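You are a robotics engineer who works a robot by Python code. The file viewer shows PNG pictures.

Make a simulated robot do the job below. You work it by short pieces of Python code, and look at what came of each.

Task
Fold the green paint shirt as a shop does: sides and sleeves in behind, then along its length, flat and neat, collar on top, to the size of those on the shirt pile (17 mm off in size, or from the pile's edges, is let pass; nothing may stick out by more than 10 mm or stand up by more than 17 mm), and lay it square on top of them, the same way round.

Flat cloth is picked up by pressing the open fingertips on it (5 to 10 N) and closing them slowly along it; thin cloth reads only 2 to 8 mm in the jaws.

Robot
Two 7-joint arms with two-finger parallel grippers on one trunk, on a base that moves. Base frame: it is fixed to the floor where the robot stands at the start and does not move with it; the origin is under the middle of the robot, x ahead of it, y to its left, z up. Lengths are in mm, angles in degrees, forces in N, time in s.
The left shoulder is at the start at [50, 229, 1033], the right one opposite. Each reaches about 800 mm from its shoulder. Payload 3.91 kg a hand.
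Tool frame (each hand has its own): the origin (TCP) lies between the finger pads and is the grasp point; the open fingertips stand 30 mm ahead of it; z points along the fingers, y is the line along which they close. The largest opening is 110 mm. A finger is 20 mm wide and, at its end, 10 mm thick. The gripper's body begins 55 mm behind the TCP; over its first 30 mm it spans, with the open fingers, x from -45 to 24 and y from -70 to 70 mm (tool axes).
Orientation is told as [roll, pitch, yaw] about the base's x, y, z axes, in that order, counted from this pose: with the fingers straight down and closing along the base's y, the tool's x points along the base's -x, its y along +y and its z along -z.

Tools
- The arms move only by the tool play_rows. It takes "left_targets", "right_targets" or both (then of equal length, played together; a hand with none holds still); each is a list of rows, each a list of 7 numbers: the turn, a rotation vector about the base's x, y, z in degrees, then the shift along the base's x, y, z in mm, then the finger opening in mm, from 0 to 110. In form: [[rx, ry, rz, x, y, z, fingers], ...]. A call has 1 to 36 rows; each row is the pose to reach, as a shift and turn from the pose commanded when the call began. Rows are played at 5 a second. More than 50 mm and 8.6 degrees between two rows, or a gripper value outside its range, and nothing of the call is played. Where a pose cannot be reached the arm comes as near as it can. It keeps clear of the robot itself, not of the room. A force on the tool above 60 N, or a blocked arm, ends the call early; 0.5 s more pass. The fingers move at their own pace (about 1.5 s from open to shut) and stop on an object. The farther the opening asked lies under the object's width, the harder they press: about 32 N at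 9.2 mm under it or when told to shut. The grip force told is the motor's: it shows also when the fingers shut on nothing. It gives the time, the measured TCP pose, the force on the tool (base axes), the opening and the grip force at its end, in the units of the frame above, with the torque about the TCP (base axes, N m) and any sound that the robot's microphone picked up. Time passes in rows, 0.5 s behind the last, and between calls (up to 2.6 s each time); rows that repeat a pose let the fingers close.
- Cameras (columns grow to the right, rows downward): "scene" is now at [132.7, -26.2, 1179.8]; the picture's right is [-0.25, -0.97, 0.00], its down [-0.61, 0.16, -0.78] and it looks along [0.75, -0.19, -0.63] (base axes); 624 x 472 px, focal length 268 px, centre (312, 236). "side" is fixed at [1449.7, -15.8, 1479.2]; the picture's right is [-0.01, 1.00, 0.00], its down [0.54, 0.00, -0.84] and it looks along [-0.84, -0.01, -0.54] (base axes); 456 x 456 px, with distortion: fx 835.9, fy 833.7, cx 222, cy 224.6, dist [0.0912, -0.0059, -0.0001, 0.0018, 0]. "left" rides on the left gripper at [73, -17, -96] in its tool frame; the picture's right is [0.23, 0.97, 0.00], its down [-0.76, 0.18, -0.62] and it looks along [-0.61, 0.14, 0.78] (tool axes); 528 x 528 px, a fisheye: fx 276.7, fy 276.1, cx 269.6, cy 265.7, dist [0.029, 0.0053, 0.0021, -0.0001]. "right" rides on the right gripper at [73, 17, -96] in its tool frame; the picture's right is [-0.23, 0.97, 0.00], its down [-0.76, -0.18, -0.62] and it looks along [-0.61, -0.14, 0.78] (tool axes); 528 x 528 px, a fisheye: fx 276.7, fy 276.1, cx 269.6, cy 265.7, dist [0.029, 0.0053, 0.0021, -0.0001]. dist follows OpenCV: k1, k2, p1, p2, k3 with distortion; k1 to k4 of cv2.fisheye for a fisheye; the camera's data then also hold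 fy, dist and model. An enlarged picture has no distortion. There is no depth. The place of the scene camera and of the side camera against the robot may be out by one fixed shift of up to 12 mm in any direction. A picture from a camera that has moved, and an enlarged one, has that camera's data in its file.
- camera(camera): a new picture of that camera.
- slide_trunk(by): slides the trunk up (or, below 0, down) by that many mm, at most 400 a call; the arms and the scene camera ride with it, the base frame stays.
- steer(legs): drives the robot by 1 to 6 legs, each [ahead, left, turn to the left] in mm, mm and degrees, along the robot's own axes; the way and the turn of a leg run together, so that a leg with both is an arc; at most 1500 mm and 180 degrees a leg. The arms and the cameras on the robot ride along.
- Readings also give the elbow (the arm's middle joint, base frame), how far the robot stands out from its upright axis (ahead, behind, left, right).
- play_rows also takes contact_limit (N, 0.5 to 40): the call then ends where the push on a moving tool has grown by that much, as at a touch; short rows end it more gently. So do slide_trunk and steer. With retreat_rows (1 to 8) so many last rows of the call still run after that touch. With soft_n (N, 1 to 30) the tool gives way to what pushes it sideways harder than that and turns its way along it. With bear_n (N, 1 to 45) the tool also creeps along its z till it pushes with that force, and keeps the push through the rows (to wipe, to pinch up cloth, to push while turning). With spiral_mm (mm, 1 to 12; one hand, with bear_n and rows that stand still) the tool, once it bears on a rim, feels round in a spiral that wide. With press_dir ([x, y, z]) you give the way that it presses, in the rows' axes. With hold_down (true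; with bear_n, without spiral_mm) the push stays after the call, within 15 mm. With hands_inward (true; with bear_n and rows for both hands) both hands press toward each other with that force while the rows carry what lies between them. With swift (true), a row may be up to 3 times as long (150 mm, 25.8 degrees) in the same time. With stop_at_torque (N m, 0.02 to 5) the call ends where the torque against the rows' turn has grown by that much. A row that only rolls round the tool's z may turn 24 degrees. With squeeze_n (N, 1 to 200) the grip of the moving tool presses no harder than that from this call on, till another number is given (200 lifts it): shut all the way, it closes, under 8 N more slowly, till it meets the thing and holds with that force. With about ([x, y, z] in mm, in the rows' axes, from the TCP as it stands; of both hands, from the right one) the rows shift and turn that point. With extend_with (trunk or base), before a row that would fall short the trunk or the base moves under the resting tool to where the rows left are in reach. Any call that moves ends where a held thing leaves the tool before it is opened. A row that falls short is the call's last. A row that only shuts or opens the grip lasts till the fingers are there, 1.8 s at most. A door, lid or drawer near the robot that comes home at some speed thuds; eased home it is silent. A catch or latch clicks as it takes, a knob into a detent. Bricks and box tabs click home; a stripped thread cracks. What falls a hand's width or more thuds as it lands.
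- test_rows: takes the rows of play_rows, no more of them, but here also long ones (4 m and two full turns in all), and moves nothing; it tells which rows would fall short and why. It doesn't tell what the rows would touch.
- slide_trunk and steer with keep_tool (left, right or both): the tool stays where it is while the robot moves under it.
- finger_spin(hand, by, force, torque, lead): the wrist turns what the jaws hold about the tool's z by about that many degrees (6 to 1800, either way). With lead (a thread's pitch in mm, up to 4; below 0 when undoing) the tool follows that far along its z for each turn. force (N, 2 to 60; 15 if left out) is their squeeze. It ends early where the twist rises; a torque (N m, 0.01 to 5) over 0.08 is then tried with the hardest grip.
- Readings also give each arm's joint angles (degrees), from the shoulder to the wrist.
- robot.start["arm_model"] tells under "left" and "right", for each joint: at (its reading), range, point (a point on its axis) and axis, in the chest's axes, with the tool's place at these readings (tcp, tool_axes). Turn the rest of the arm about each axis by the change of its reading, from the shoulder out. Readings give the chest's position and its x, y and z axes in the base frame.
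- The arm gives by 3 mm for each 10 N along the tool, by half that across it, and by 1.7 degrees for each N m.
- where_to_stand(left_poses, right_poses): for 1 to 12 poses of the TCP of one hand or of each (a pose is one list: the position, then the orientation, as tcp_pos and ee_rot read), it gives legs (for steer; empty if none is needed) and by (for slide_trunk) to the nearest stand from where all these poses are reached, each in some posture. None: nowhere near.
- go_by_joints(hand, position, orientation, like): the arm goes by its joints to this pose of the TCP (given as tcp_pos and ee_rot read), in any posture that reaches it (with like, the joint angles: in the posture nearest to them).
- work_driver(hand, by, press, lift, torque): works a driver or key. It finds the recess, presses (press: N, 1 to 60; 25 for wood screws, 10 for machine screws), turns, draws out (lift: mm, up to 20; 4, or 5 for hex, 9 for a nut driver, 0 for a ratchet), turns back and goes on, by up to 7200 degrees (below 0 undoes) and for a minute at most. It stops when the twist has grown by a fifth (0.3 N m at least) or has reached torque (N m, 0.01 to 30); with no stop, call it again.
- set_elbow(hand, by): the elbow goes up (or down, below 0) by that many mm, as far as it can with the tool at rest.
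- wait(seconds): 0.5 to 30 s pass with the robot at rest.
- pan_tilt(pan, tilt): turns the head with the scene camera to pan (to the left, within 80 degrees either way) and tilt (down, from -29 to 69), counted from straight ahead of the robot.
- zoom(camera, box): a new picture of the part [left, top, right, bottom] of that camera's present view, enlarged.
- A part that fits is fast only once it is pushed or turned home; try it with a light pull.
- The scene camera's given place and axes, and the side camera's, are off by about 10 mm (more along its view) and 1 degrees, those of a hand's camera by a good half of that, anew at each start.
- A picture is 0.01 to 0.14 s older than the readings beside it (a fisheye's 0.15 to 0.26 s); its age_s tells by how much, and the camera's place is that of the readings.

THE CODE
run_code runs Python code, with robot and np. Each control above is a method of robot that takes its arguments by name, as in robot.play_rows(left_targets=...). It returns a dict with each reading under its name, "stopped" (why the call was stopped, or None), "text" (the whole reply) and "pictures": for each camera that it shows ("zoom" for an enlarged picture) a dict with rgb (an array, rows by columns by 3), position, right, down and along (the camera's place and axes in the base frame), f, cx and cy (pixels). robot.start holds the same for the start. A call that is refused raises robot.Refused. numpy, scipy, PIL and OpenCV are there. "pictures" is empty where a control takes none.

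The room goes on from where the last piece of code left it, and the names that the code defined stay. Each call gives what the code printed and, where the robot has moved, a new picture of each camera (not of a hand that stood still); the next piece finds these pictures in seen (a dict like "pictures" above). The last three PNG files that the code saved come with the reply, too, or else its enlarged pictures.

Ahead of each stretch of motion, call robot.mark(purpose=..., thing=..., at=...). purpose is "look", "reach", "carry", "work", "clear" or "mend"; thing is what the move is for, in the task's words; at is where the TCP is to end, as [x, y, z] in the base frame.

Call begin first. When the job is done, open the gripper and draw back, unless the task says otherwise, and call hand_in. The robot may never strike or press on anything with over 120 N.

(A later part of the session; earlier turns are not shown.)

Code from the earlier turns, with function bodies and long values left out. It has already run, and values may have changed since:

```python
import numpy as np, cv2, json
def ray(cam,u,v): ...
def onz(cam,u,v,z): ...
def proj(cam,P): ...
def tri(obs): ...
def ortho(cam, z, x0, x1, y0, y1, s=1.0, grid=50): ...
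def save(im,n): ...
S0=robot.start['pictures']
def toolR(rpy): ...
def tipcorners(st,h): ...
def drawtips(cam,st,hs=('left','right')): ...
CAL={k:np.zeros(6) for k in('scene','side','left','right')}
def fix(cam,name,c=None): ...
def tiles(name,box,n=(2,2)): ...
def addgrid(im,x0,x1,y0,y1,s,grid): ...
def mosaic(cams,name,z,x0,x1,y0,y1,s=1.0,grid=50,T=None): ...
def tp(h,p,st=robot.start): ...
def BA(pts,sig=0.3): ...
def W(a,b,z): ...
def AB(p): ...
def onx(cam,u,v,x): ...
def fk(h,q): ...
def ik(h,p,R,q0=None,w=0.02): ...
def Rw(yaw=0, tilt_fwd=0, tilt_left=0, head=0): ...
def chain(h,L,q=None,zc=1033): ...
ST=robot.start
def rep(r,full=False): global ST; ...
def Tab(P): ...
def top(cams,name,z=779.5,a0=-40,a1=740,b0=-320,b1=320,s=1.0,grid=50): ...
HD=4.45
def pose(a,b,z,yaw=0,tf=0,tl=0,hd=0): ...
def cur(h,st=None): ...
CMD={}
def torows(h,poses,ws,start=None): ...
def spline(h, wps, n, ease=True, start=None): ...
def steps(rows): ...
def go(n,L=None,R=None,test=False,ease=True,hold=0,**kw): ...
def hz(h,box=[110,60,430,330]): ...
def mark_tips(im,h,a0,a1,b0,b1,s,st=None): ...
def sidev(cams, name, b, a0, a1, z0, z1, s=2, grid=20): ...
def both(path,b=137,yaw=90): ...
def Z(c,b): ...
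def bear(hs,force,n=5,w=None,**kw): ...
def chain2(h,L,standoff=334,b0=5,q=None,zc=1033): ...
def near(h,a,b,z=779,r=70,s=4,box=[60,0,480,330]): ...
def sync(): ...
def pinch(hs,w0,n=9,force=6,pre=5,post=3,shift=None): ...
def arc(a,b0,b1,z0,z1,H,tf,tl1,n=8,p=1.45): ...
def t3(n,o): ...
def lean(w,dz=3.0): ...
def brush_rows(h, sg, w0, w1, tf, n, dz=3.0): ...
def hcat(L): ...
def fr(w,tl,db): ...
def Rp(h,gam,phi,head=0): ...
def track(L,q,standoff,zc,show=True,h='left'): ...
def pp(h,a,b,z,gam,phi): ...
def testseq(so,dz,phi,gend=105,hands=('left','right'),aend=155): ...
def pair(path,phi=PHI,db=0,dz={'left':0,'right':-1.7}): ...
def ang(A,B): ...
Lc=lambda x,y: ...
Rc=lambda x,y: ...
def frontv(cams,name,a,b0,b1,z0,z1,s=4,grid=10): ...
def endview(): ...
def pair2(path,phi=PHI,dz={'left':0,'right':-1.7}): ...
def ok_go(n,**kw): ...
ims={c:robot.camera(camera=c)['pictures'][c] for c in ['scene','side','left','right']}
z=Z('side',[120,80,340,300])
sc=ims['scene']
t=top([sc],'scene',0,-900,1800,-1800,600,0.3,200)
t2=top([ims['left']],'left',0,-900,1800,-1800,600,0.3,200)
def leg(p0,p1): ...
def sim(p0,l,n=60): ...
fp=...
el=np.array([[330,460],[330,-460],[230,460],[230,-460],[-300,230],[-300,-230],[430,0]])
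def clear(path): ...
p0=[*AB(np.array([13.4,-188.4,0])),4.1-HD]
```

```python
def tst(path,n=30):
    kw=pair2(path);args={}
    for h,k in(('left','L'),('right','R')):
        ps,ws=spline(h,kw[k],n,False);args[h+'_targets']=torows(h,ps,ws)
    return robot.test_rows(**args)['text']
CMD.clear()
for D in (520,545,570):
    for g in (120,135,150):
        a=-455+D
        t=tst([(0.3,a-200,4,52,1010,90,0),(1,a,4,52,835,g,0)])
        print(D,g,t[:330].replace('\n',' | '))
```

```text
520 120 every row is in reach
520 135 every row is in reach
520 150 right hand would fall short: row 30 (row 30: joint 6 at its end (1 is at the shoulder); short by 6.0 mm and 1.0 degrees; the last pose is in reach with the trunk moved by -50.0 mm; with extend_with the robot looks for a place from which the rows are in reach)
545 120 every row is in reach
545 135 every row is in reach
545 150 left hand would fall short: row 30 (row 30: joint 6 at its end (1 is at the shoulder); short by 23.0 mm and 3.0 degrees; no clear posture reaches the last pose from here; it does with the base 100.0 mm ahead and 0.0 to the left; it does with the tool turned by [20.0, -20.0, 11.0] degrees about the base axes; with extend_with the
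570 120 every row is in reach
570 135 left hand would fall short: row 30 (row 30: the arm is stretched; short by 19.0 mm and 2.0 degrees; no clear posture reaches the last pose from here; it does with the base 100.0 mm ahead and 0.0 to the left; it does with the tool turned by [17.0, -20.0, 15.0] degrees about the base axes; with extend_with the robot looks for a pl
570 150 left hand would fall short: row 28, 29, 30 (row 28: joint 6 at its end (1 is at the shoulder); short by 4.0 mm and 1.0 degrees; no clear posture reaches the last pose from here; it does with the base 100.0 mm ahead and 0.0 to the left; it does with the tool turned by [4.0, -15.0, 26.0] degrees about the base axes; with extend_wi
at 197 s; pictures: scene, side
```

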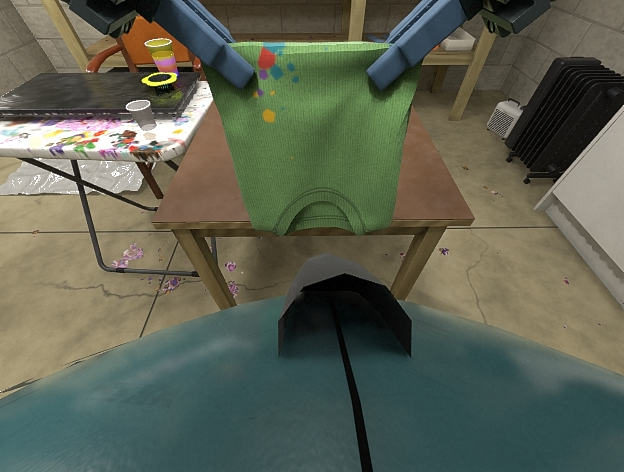

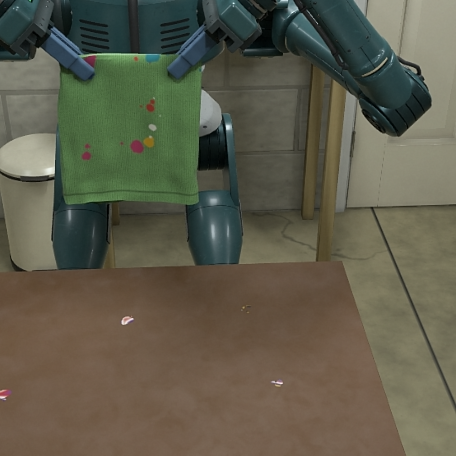

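```python
robot.mark(purpose='carry',thing='green paint shirt',at=[float(x) for x in W(600,-15,850)])
l1=leg(p0,(-100,-700,50));print(l1)
r=robot.steer(legs=[l1]);CMD.clear();rep(r)
bx=r['robot x, y, heading'];print(AB(np.array([bx[0],bx[1],0])),bx[2]-HD)
```

```text
[27.236946589554982, -813.6829425614195, 50.35]
stopped None | base [421.5, -857.3, 54.0] chest z 1034.2 clock 204.5
  left tip ab [  98.4 -369.4] z 1045.6 rot [0.3, 44.9, 144.4] F [0.0, -0.2, 0.3] w 7.0 g 25.7 q [72, 32, -30, 114, -75, 97, -9]
  right tip ab [ 178.2 -436.2] z 1044.1 rot [-0.2, 45.2, -35.8] F [-0.7, 0.5, -0.1] w 7.0 g 24.8 q [72, 32, -31, 114, -75, 96, -9]
[ -99.69847749 -694.65858779] 49.55
at 205 s; pictures: scene, right, left, side
```

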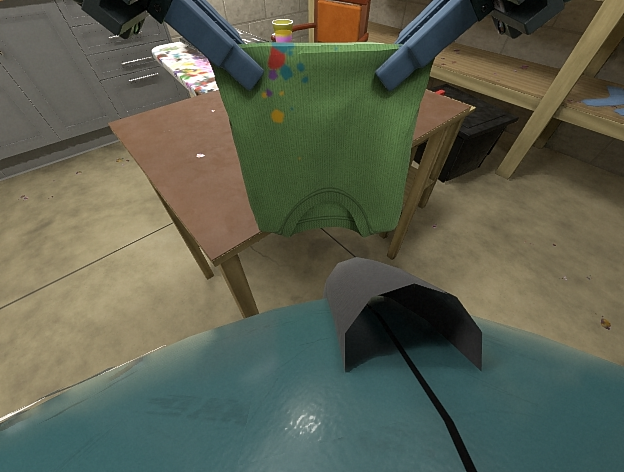

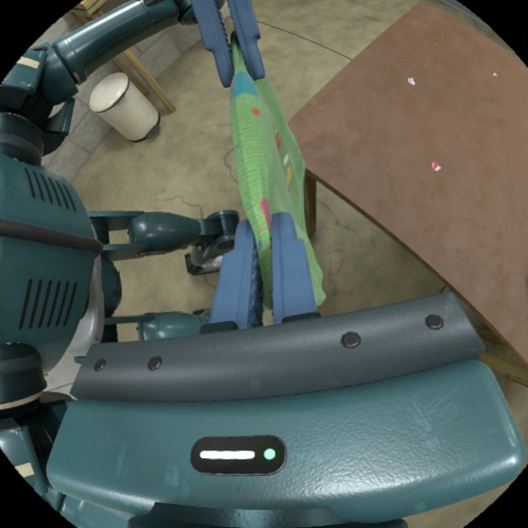

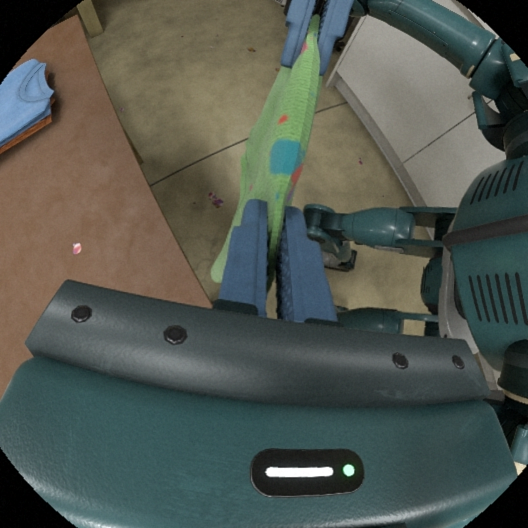

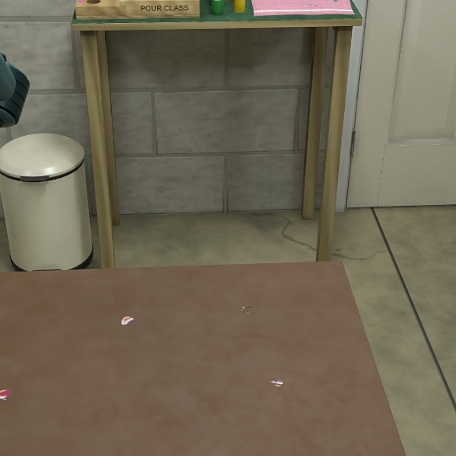

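```python
print(ST['head pan, tilt'],ST['chest axes'],ST['stands out'])
a=top([seen['right']],'right',777.5,-60,860,-400,320,0.8,50)
b=top([seen['left']],'left',777.5,-60,860,-400,320,0.8,50)
c=top([seen['scene']],'scene',777.5,-60,860,-400,320,0.8,50)
save(hcat([a,b,c]),'a.png')
```

```text
[0.0, 50.0] [[0.5876, 0.8092, -0.0001], [-0.8092, 0.5876, 0.0], [0.0001, 0.0001, 1.0]] [430.0, 300.0, 460.0, 450.0]
at 205 s; pictures: a.png
```

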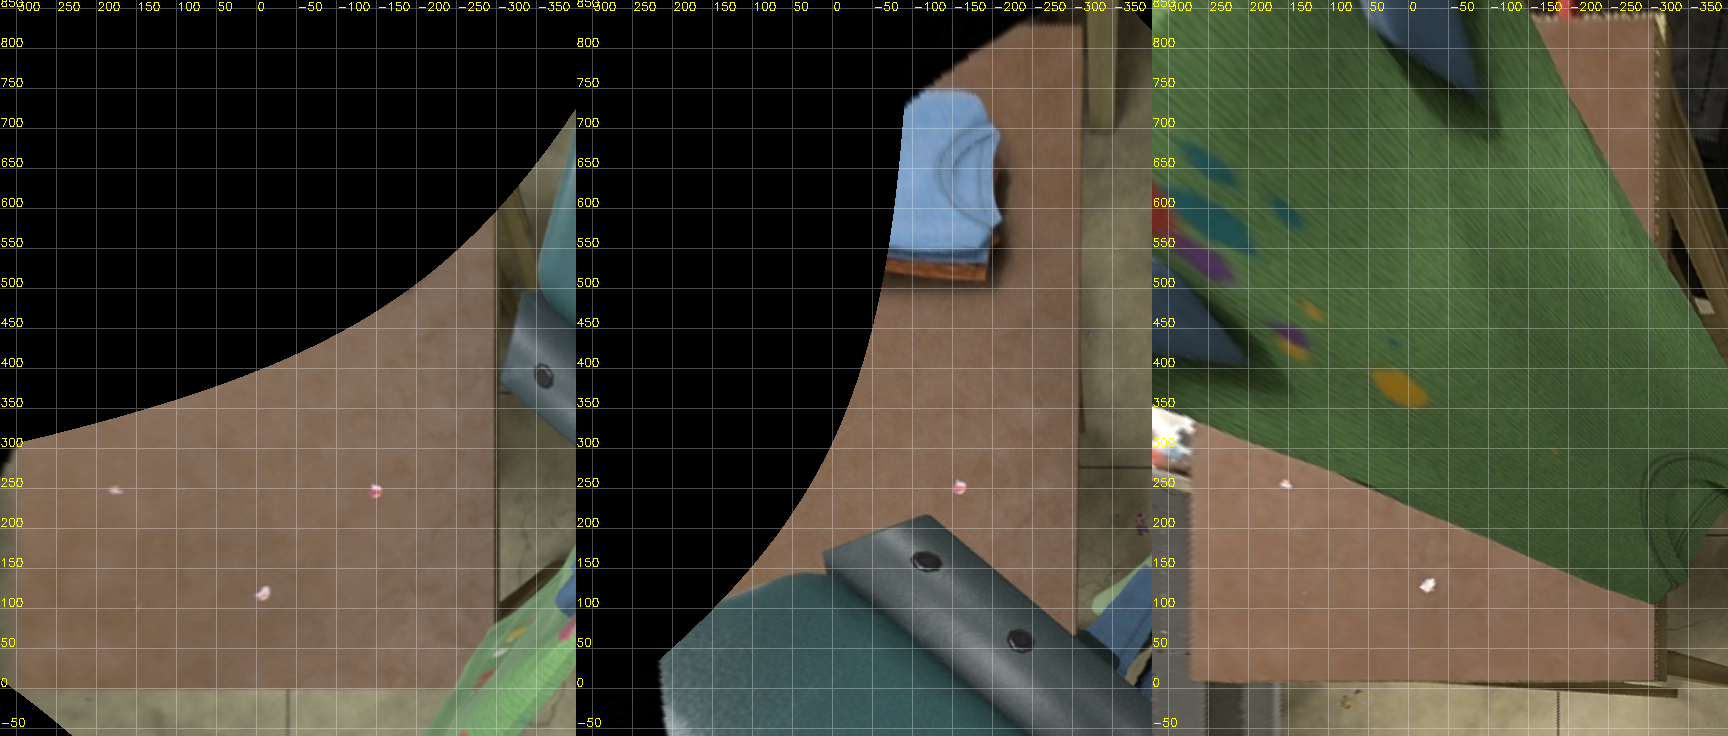

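```python
bx=ST['robot x, y, heading'];p1=[*AB(np.array([bx[0],bx[1],0])),bx[2]-HD]
l2=leg(p1,(598,-568,90));print(l2,clear(sim(p1,l2)))
r=robot.steer(legs=[l2]);CMD.clear();rep(r)
bx=r['robot x, y, heading'];print(AB(np.array([bx[0],bx[1],0])),bx[2]-HD, r['head pan, tilt'])
print(r['text'][:300])
```

```text
[367.63621015495073, -623.7666251631057, 40.45] (50, 224)
stopped None | base [1101.9, -673.2, 94.9] chest z 1034.2 clock 212.0
  left tip ab [ 535.9 -188.9] z 1045.9 rot [0.3, 44.9, -175.0] F [0.4, -0.3, 0.1] w 7.0 g 25.3 q [72, 32, -30, 114, -75, 97, -9]
  right tip ab [ 639.8 -187.8] z 1044.3 rot [-0.2, 45.2, 4.8] F [-0.8, 0.2, 0.3] w 7.0 g 24.9 q [72, 32, -31, 114, -75, 96, -9]
[ 592.93455579 -563.90518932] 90.45 [0.0, 50.0]
clock: 212.0
left_tcp_pos: [994.8, -305.4, 1067.1]
left_ee_rot: [0.3, 44.9, -175.0]
left_wrist_force: [0.4, -0.3, 0.1]
left_torque: [0.03, -0.01, -0.05]
left_gripper_width: 7.0
left_finger_force: 25.3
left_joint angles: [71.5, 31.9, -30.0, 113.9, -75.0, 97.4, -8.7]
left_elbow: [692.9, -394.9, 965.0]
at 212 s; pictures: scene, right, left, side
```

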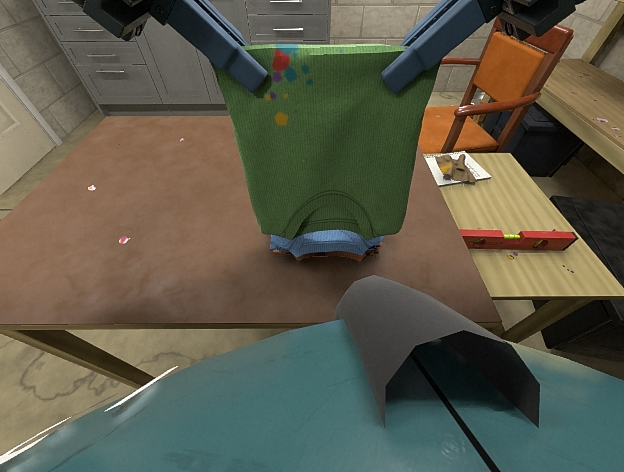

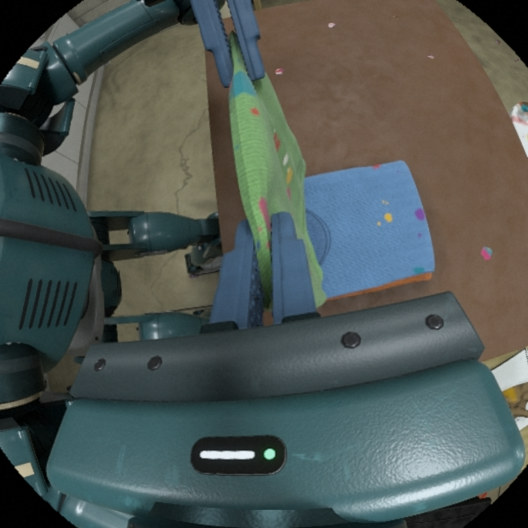

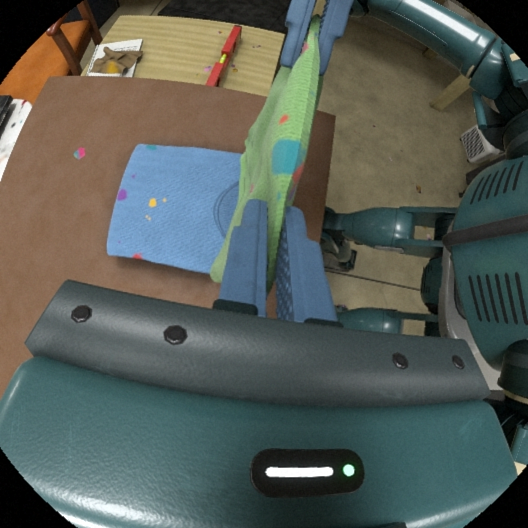

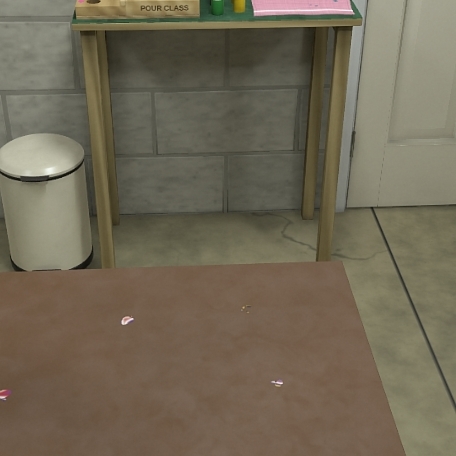

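```python
sc=seen['scene'];print(sc['position'],sc['right'],sc['along'],np.degrees(np.arctan2(sc['along'][1],sc['along'][0])),AB(np.array(sc['position'])))
zl=Z('left',[60,110,280,330]);zr=Z('right',[260,120,480,340]);zs=Z('scene',[235,160,425,290])
save(hcat([zl['rgb'],zr['rgb'],zs['rgb']]),'a.png')
a=top([zl],'left',807,470,740,-240,60,2.5,20);b=top([zr],'right',807,470,740,-240,60,2.5,20)
save(hcat([a,b]),'b.png')
print(zl['rgb'].shape,zr['rgb'].shape,zs['rgb'].shape)
```

```text
[1090.9 -550.1 1162. ] [ 9.968e-01  8.050e-02 -1.000e-04] [-0.0519  0.6412 -0.7656] 94.62754570163393 [ 591.51893331 -440.32280379]
(528, 528, 3) (528, 528, 3) (472, 624, 3)
at 214 s; pictures: a.png, b.png
```

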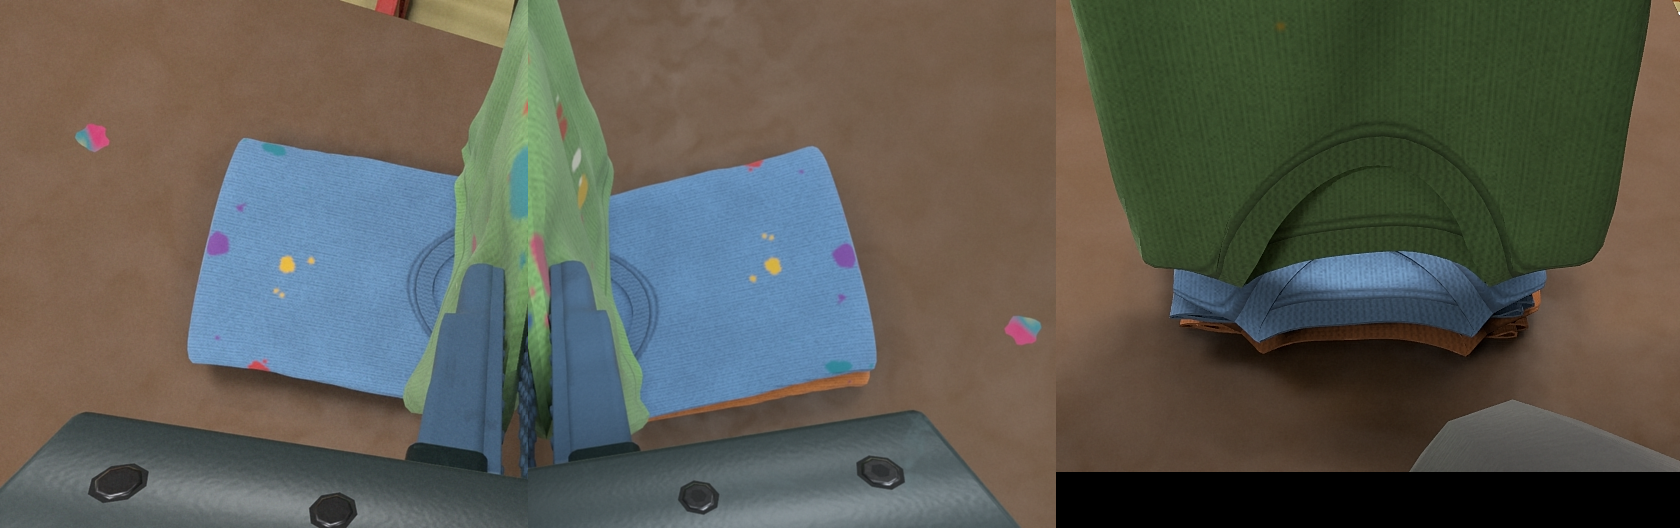

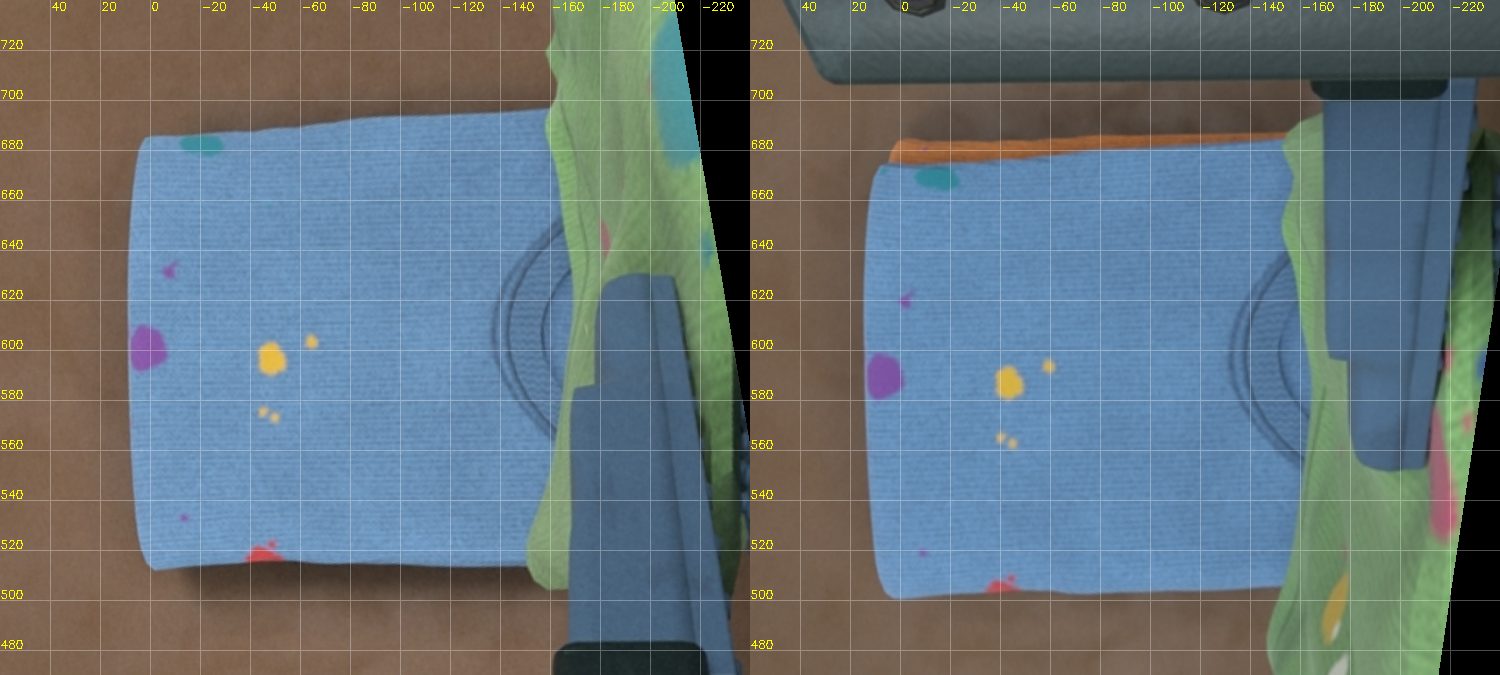

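```python
fl,fr,fs=fix(zl,'left'),fix(zr,'right'),fix(zs,'scene')
print(AB(fl['position']),fl['position'][2],AB(fr['position']),fr['position'][2])
t3('yellow',[(fl,287,264),(fr,772-528,266)])
t3('purple',[(fl,218,243),(fr,843-528,256)])
t3('teal',[(fl,274,149),(fr,838-528,367)])
t3('small y',[(fl,311.5,260.5),(fr,753-528,279)])
t3('tablespot',[(fl,93,137),(fr,1023-528,330)])
for n,c,u,v in [('l',fl,93,137),('r',fr,1023-528,330)]: print(n,AB(onz(c,u,v,777.5)))
print(CAL)
zl2=Z('left',[190,20,350,320]);zr2=Z('right',[200,20,360,320])
save(hcat([zl2['rgb'],zr2['rgb']]),'a.png')
f=frontv(tiles('scene',[200,30,450,280],(2,2)),'scene',0,0,0,0,0) if False else None
```

```text
[ 496.59630191 -172.76207948] 1181.3007767452448 [ 677.73083383 -168.86273557] 1188.902696432177
yellow [591.7 -53. ] 827.3 [2.0, 2.0]
purple [595.   -7.8] 831.4 [1.9, 1.9]
teal [669.5 -28.7] 833.8 [2.5, 2.5]
small y [598.3 -67.6] 826.3 [2.5, 2.5]
tablespot [663.2 108.9] 798.2 [2.8, 2.8]
l [671.49099498 120.47711385]
r [662.34741268 127.1541026 ]
{'scene': array([-2.94645385, 18.66290681, 13.62069597, -0.61485906,  0.47766283,
        0.19536402]), 'side': array([-6.3322421 ,  2.03834464,  6.33472267,  0.06587609, -0.29224073,
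       -0.23816687]), 'left': array([ 0.01075003,  2.12957397,  4.78360212, -0.52103562, -0.21987696,
       -0.12248827]), 'right': array([ 0.18982617, -0.46720188, -3.85960882,  0.47961196,  0.20861527,
       -0.14690495])}
at 214 s; pictures: a.png
```

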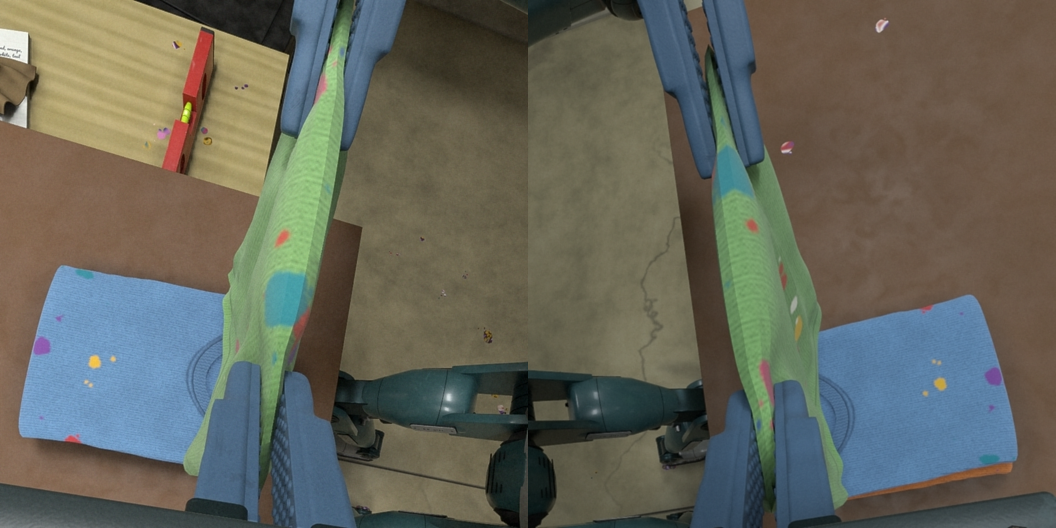

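```python
ts=tiles('scene',[200,25,450,285],(2,2))
f=sidev(ts,'scene',-190,470,720,800,1100,3,20)
t=top(ts,'scene',803,480,720,-260,-120,3.5,20)
save(hcat([f[:,::-1],t]),'a.png')
save(hcat([f,t]),'a.png')
for h in('left','right'):
    for c in tipcorners(ST,h): print(h,[tuple(np.round([*AB(p),p[2]]).astype(int).tolist()) for p in c])
```

```text
left [(529, -192, 1039), (543, -192, 1053), (543, -202, 1053), (529, -202, 1039)]
left [(529, -185, 1039), (543, -185, 1053), (543, -175, 1053), (529, -175, 1039)]
right [(647, -184, 1037), (633, -184, 1051), (633, -174, 1051), (647, -174, 1037)]
right [(647, -191, 1037), (633, -191, 1051), (633, -201, 1051), (647, -201, 1037)]
at 214 s; pictures: a.png
```

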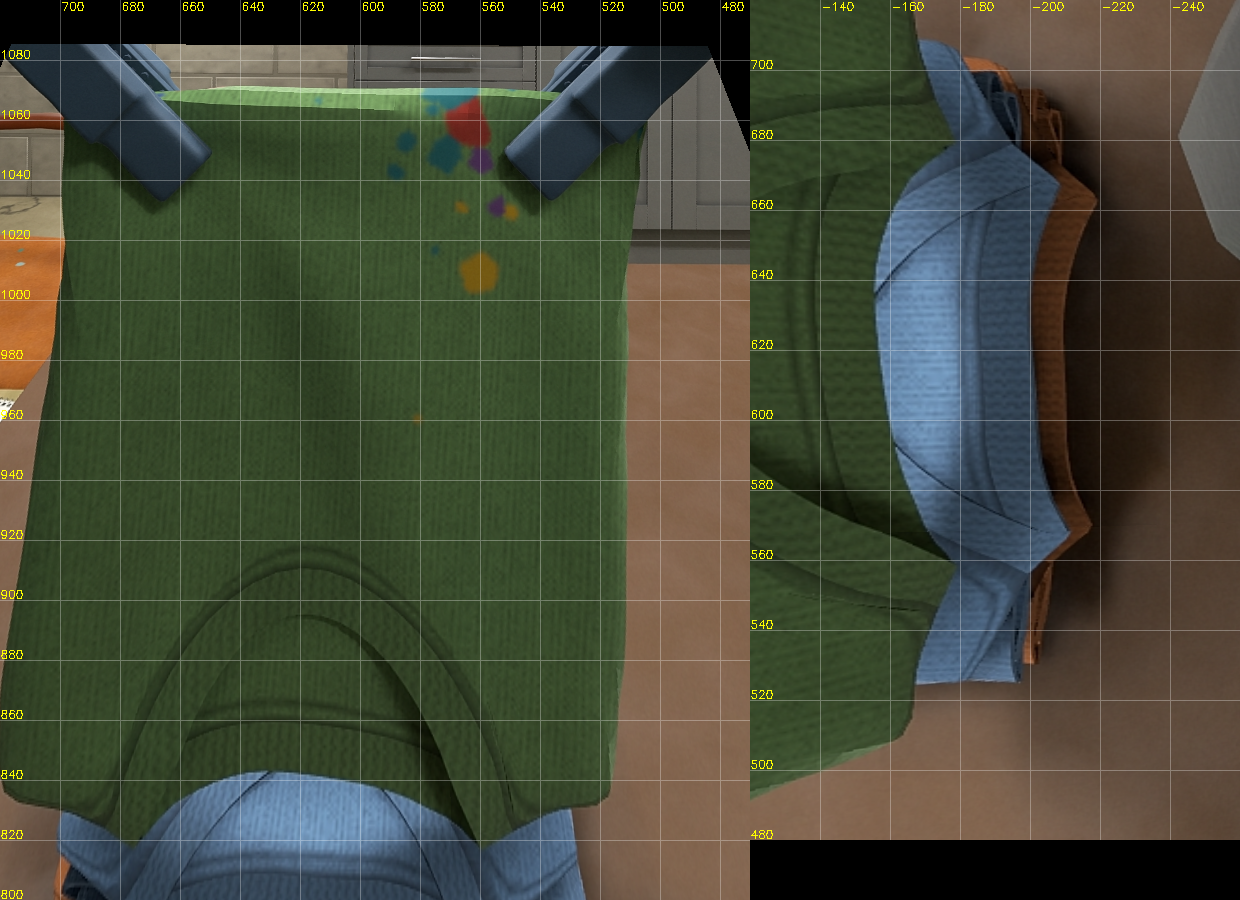

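```python
z1=Z('scene',[225,50,305,110]);z2=Z('scene',[360,50,440,110]);z3=Z('scene',[60,110,260,260])
save(hcat([z1['rgb'],z2['rgb'],z3['rgb']]),'a.png')
for h,zz in(('left',z1),('right',z2)):
    for c in tipcorners(ST,h): print(h,proj(fix(zz,'scene'),c).round(0).tolist())
print(proj(fix(z3,'scene'),[W(248,174,777.5),W(249,-150,777.5),W(123,-12,777.5)]))
```

```text
left [[139.0, 297.0], [244.0, 159.0], [233.0, 195.0], [125.0, 335.0]]
left [[148.0, 272.0], [252.0, 135.0], [262.0, 103.0], [161.0, 237.0]]
right [[107.0, 285.0], [4.0, 150.0], [-7.0, 117.0], [93.0, 251.0]]
right [[116.0, 310.0], [12.0, 174.0], [25.0, 209.0], [131.0, 348.0]]
[[355.79556403  85.32508392]
 [170.12486371 398.40411766]
 [ 75.05028488 236.54889313]]
at 214 s; pictures: a.png
```

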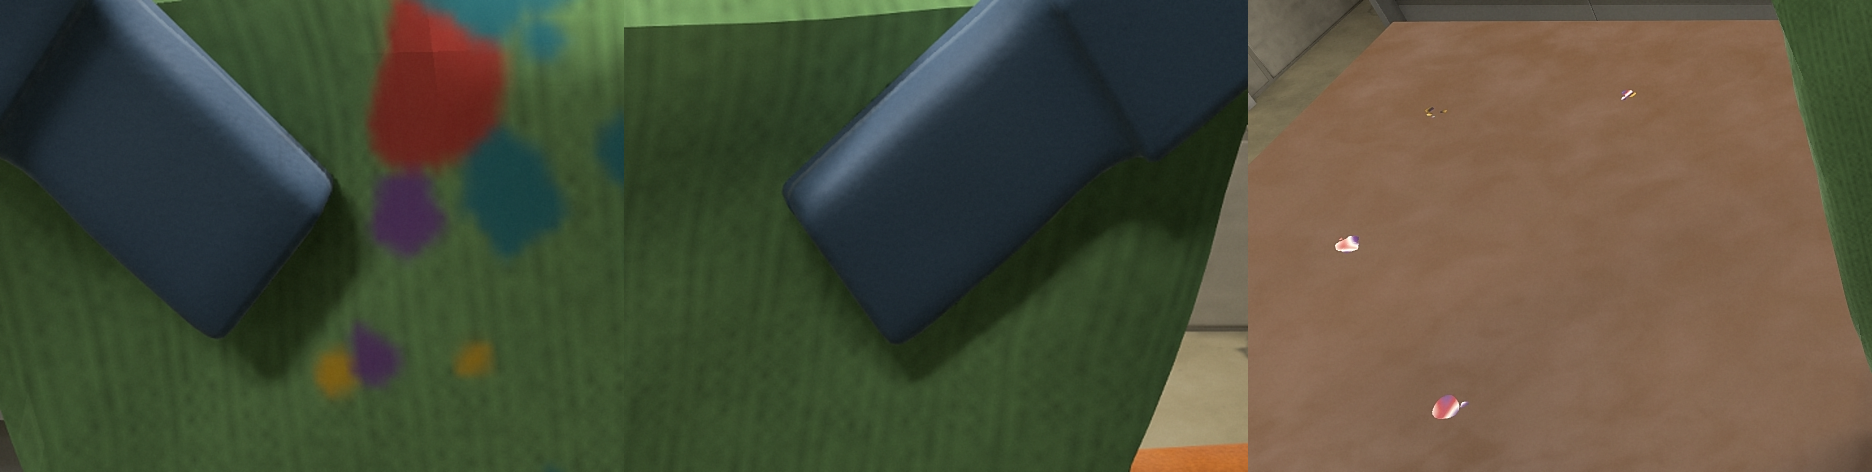

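```python
from scipy.optimize import least_squares
cl=tipcorners(ST,'left')[0];cr=tipcorners(ST,'right')[1]
obs=[(z1,cl[3],(217,340),.3),(z1,cl[2],(327,202),.3),(z2,cr[3],(273,345),.3),(z2,cr[2],(166,207),.3),
     (z3,W(248,174,777.5),(380,95),1),(z3,W(249,-150,777.5),(198,407),1),(z3,W(123,-12,777.5),(99,244),1)]
c0=CAL['scene'].copy()
def res(x):
    c=c0+x;o=[]
    for cam,P,uv,w in obs: o+=list((proj(fix(cam,'scene',c),P)[0]-uv)*w)
    return np.array(o+list(x[3:]*30)+list(x[:3]*0.1))
s=least_squares(res,np.zeros(6));print(s.x.round(2),res(s.x).round(1))
CAL['scene_old']=c0;CAL['scene']=c0+s.x
fs=fix(zs,'scene');print(AB(fs['position']),fs['position'][2])
f=sidev(ts,'scene',-205,470,720,800,1100,3,20)
t=top(ts,'scene',803,480,720,-260,-120,3.5,20)
save(hcat([f,t]),'a.png')
```

```text
[-12.32  -2.62   4.41   0.08  -0.28   0.1 ] [ 6.1  1.1  7.5 -0.4 -3.5  2.2 -2.2  1.5 -6.6 -5.5 -4.9 -1.6 -3.7 -1.6
  2.5 -8.5  3.  -1.2 -0.3  0.4]
[ 576.26811641 -440.85542227] 1137.7705844491165
at 214 s; pictures: a.png
```

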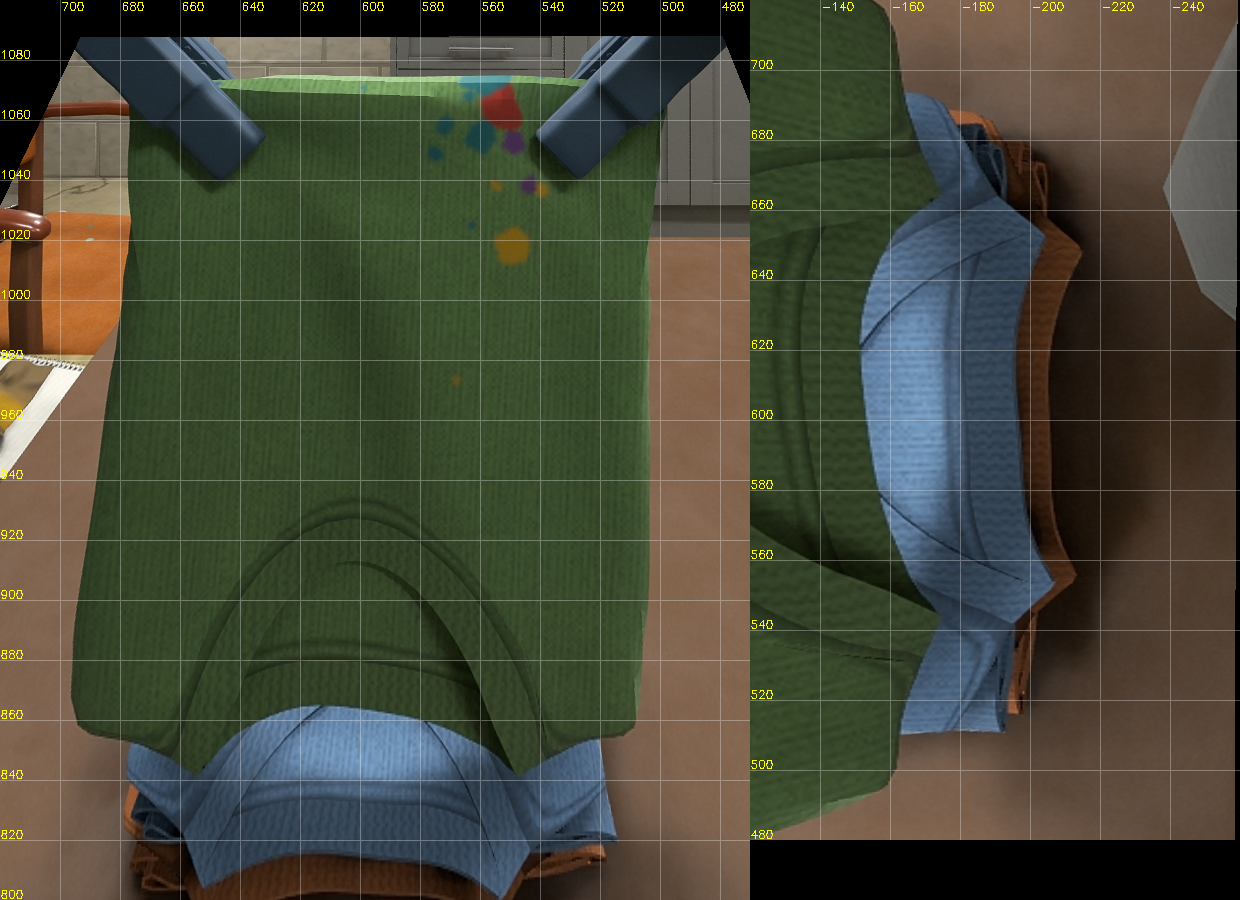

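```python
def pair3(path,phi=45,dz={'left':0,'right':-1.7}):
    # path rows: (t, a centre, b, half spacing, z, gamma, w)
    out={}
    for h,k in(('left','L'),('right','R')):
        sg=-1 if h=='left' else 1
        out[k]=[(t,(W(a+sg*hb,b,z+dz[h]),Rp(h,g,phi,HD+90)),w) for t,a,b,hb,z,g,w in path]
    return out
def tst3(path,n=30,ease=False):
    kw=pair3(path);args={}
    for h,k in(('left','L'),('right','R')):
        ps,ws=spline(h,kw[k],n,ease);args[h+'_targets']=torows(h,ps,ws)
    return robot.test_rows(**args)['text']
full=[(0.15,591,-222,52,1010,105,0),(0.3,591,-170,52,985,108,0),(0.6,592,-90,52,905,118,0),(0.85,594,-17,52,831,130,0),(1,594,20,95,860,130,0)]
print(tst3(full,36))
robot.mark(purpose='carry',thing='green paint shirt',at=[float(x) for x in W(594,-5,846)])
r=ok_go(9,**pair3([(1,591,-222,52,1010,105,0)]))
```

```text
left hand would fall short: row 33, 34, 35, 36 (row 33: joint 4 at its end (1 is at the shoulder); short by 12.0 mm and 0.0 degrees; no clear posture reaches the last pose from here; it does with the base 100.0 mm ahead and 0.0 to the left; it does with the tool turned by [20.0, 15.0, 16.0] degrees about the base axes; with extend_with the robot looks for a place from which the rows are in reach)
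right hand would fall short: row 33, 34, 35, 36 (row 33: the arm is stretched; short by 11.0 mm and 0.0 degrees; no clear posture reaches the last pose from here; it does with the base 100.0 mm ahead and 0.0 to the left; it does with the tool turned by [14.0, 8.0, -25.0] degrees about the base axes; with extend_with the robot looks for a place from which the rows are in reach)
every row is in reach
left max step (np.float64(6.5), np.float64(2.1))
right max step (np.float64(6.7), np.float64(2.1))
stopped None | base [1102.0, -673.1, 94.9] chest z 1034.2 clock 216.5
  left tip ab [ 539.2 -221.5] z 1010.1 rot [20.7, 43.0, -161.2] F [0.6, -0.3, 0.0] w 7.0 g 25.3 q [65, 33, -31, 116, -68, 96, -1]
  right tip ab [ 643.2 -222.2] z 1007.7 rot [-21.0, 43.2, -10.4] F [-1.3, 0.0, 0.3] w 7.0 g 25.1 q [65, 34, -31, 117, -68, 95, -1]
["left joints allow a turn about the tool's z of: [170.0, -190.0]", "right joints allow a turn about the tool's z of: [190.0, -170.0]"]
at 216 s; pictures: scene, right, left, side
```

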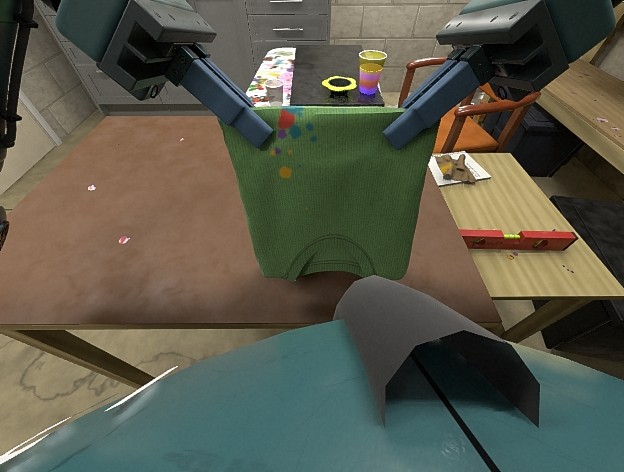

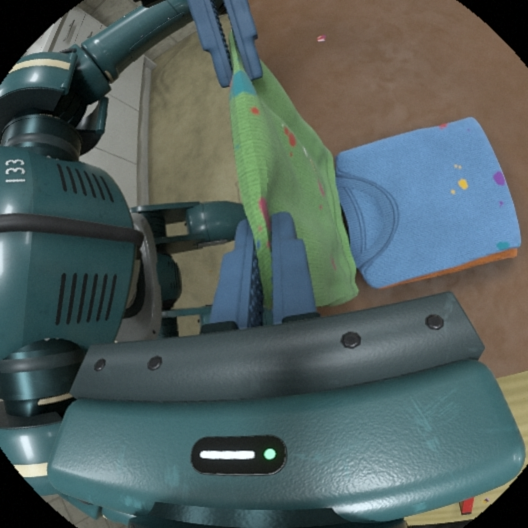

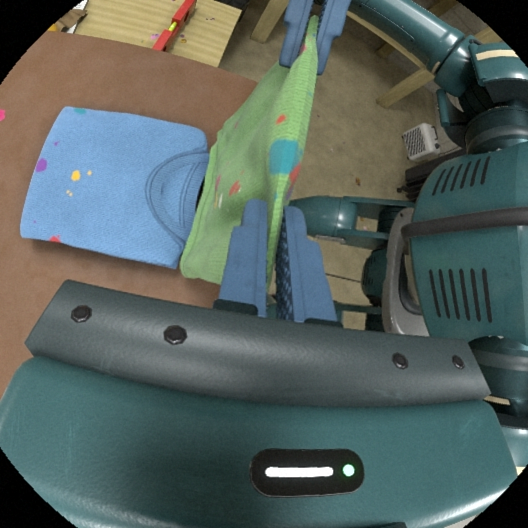

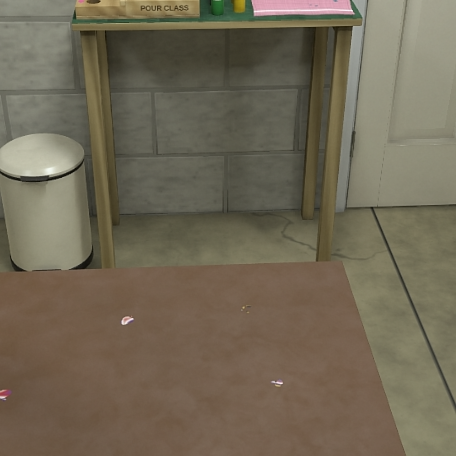

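```python
zl=Z('left',[110,100,310,300]);zr=Z('right',[240,120,440,320]);zs=Z('scene',[240,200,430,320])
save(hcat([zl['rgb'],zr['rgb'],zs['rgb']]),'a.png')
a=top([zl],'left',807,470,740,-280,-100,3,20);b=top([zr],'right',807,470,740,-280,-100,3,20);c=top([zs],'scene',807,470,740,-280,-100,3,20)
save(hcat([a,b,c]),'b.png')
fl,fr,fs=fix(zl,'left'),fix(zr,'right'),fix(zs,'scene')
print(AB(fl['position']),fl['position'][2],AB(fr['position']),fr['position'][2])
```

```text
[ 499.96692051 -171.71752262] 1136.8406276732542 [ 681.22931062 -166.87650827] 1142.9594320934827
at 217 s; pictures: a.png, b.png
```

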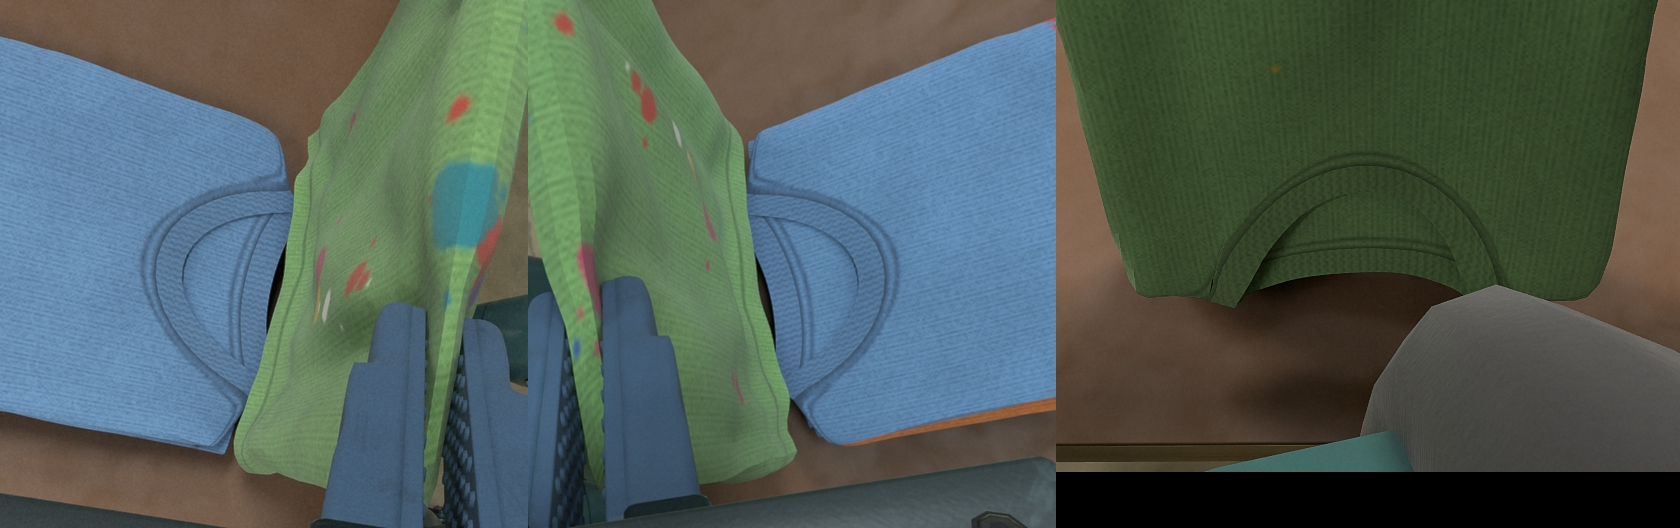

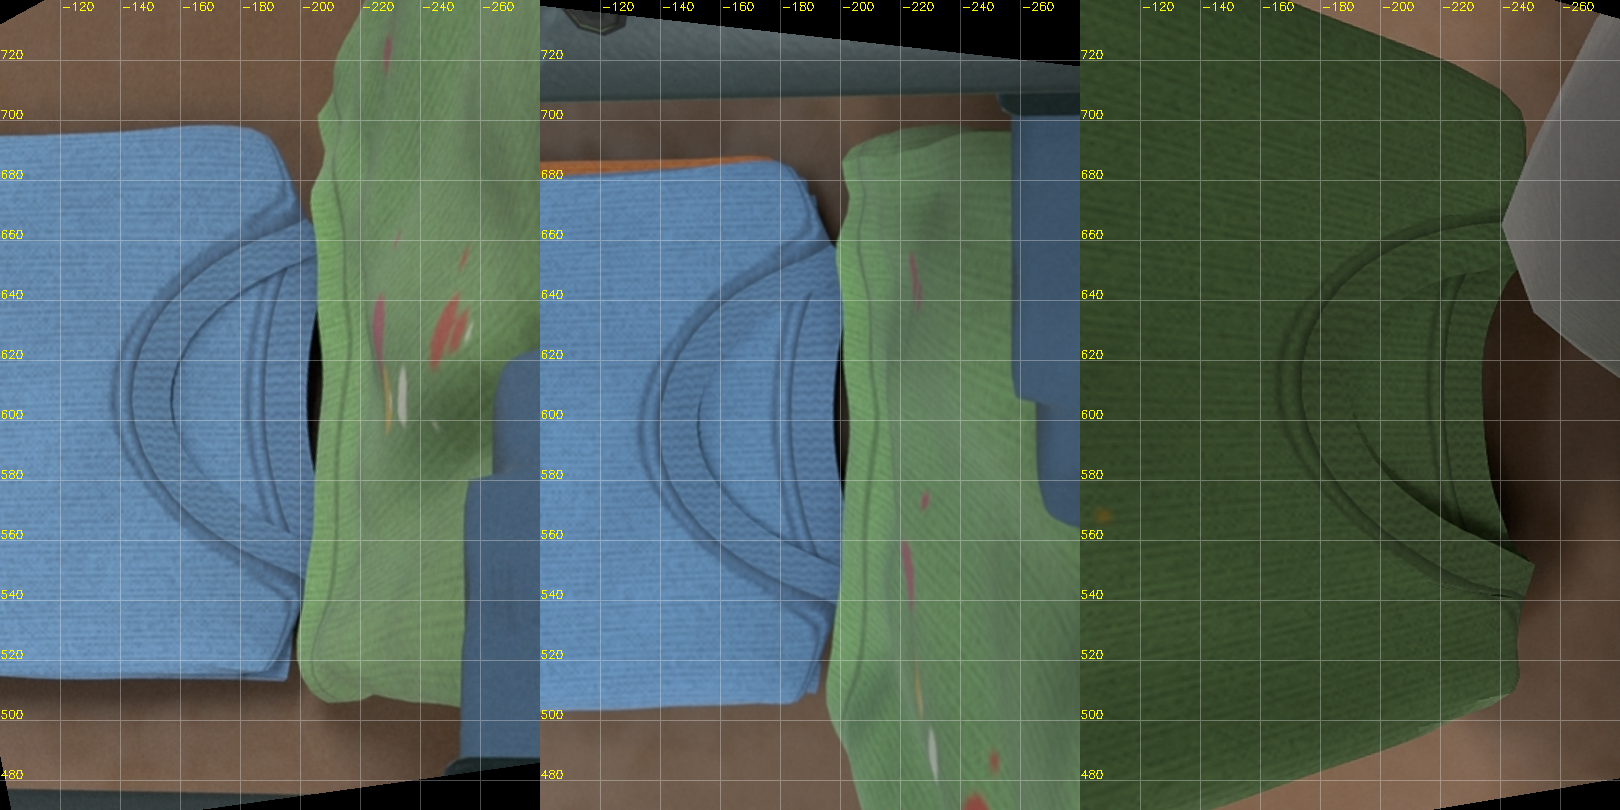

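```python
za=Z('left',[165,225,235,295]);zb=Z('right',[300,130,370,200]);zc=Z('left',[180,115,250,185]);zd=Z('right',[320,245,390,315])
save(np.vstack([hcat([za['rgb'],zb['rgb']]),hcat([zc['rgb'],zd['rgb']])]),'a.png')
t3('blue L shoulder',[(fl,224,454),(fr,749-528,142)])
t3('blue collar junction R',[(fl,283,178),(fr,805-528,408)])
t3('blue collar junction L',[(fl,238,404),(fr,752-528,178)])
t3('hem notch R',[(fl,297,178),(fr,786-528,410)])
t3('hem corner R',[(fl,308,137),(fr,795-528,456)])
t3('hem corner L',[(fl,237,458),(fr,741-528,135)])
```

```text
blue L shoulder [ 513.3 -192.9] 814.7 [1.8, 1.8]
blue collar junction R [ 665.  -193.2] 821.7 [2.3, 2.3]
blue collar junction L [ 539.1 -194.1] 826.0 [1.5, 1.5]
hem notch R [ 664.6 -200.8] 827.9 [1.2, 1.2]
hem corner R [ 688.1 -201.5] 829.2 [1.8, 1.8]
hem corner L [ 512.1 -197.2] 823.5 [3.4, 3.4]
at 217 s; pictures: a.png
```

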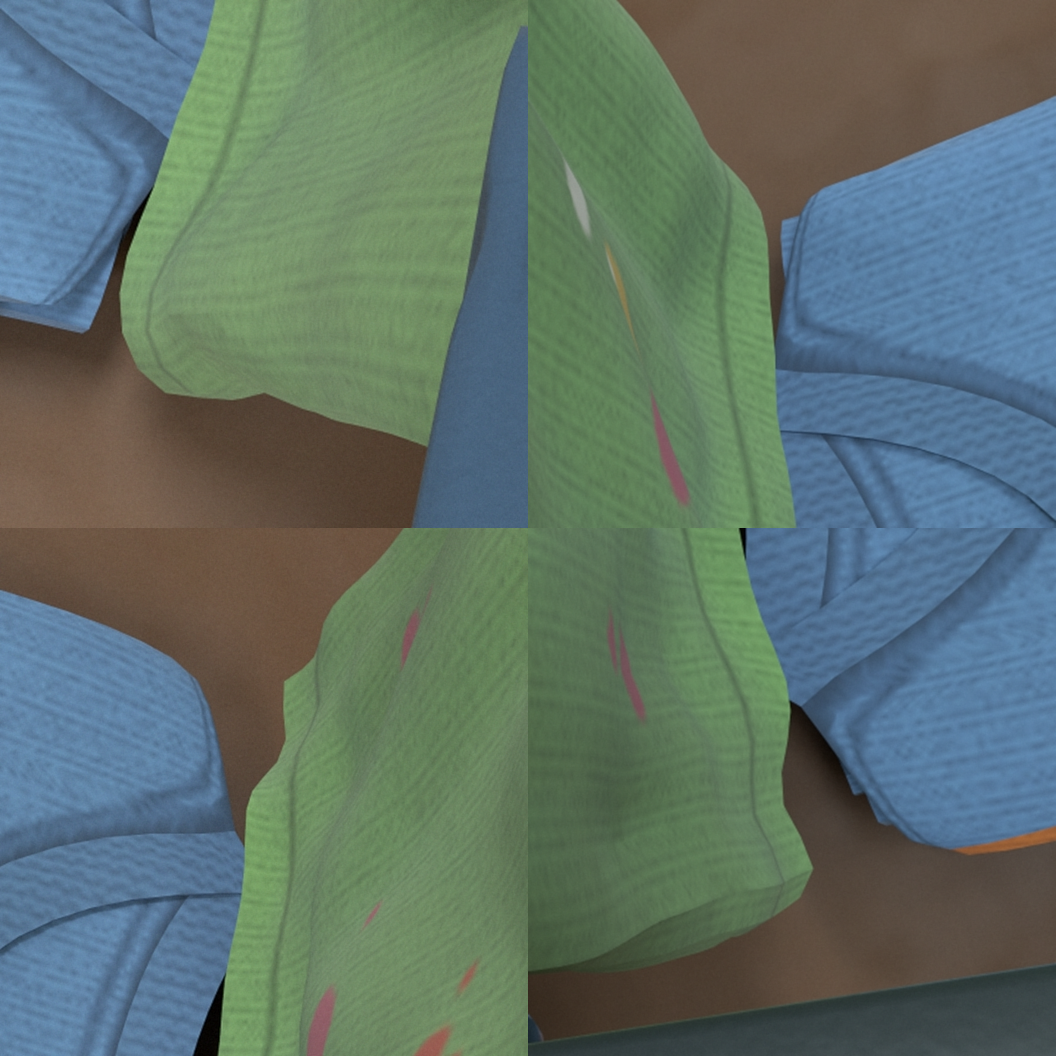

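```python
sd=fix(ims['side'],'side')
for a in(-62,-55,-45):
    f=frontv([ims['side']],'side',a,-120,130,820,1100,3,20)
    if a==-62: f0=f
    if a==-55: f1=f
save(hcat([f0,f1]),'a.png')
# blue top heights with the table spot as stereo reference
zl3=Z('left',[0,80,120,200]);zr3=Z('right',[408,100,528,260])
save(hcat([zl3['rgb'],zr3['rgb']]),'b.png')
```

```text
at 217 s; pictures: a.png, b.png
```

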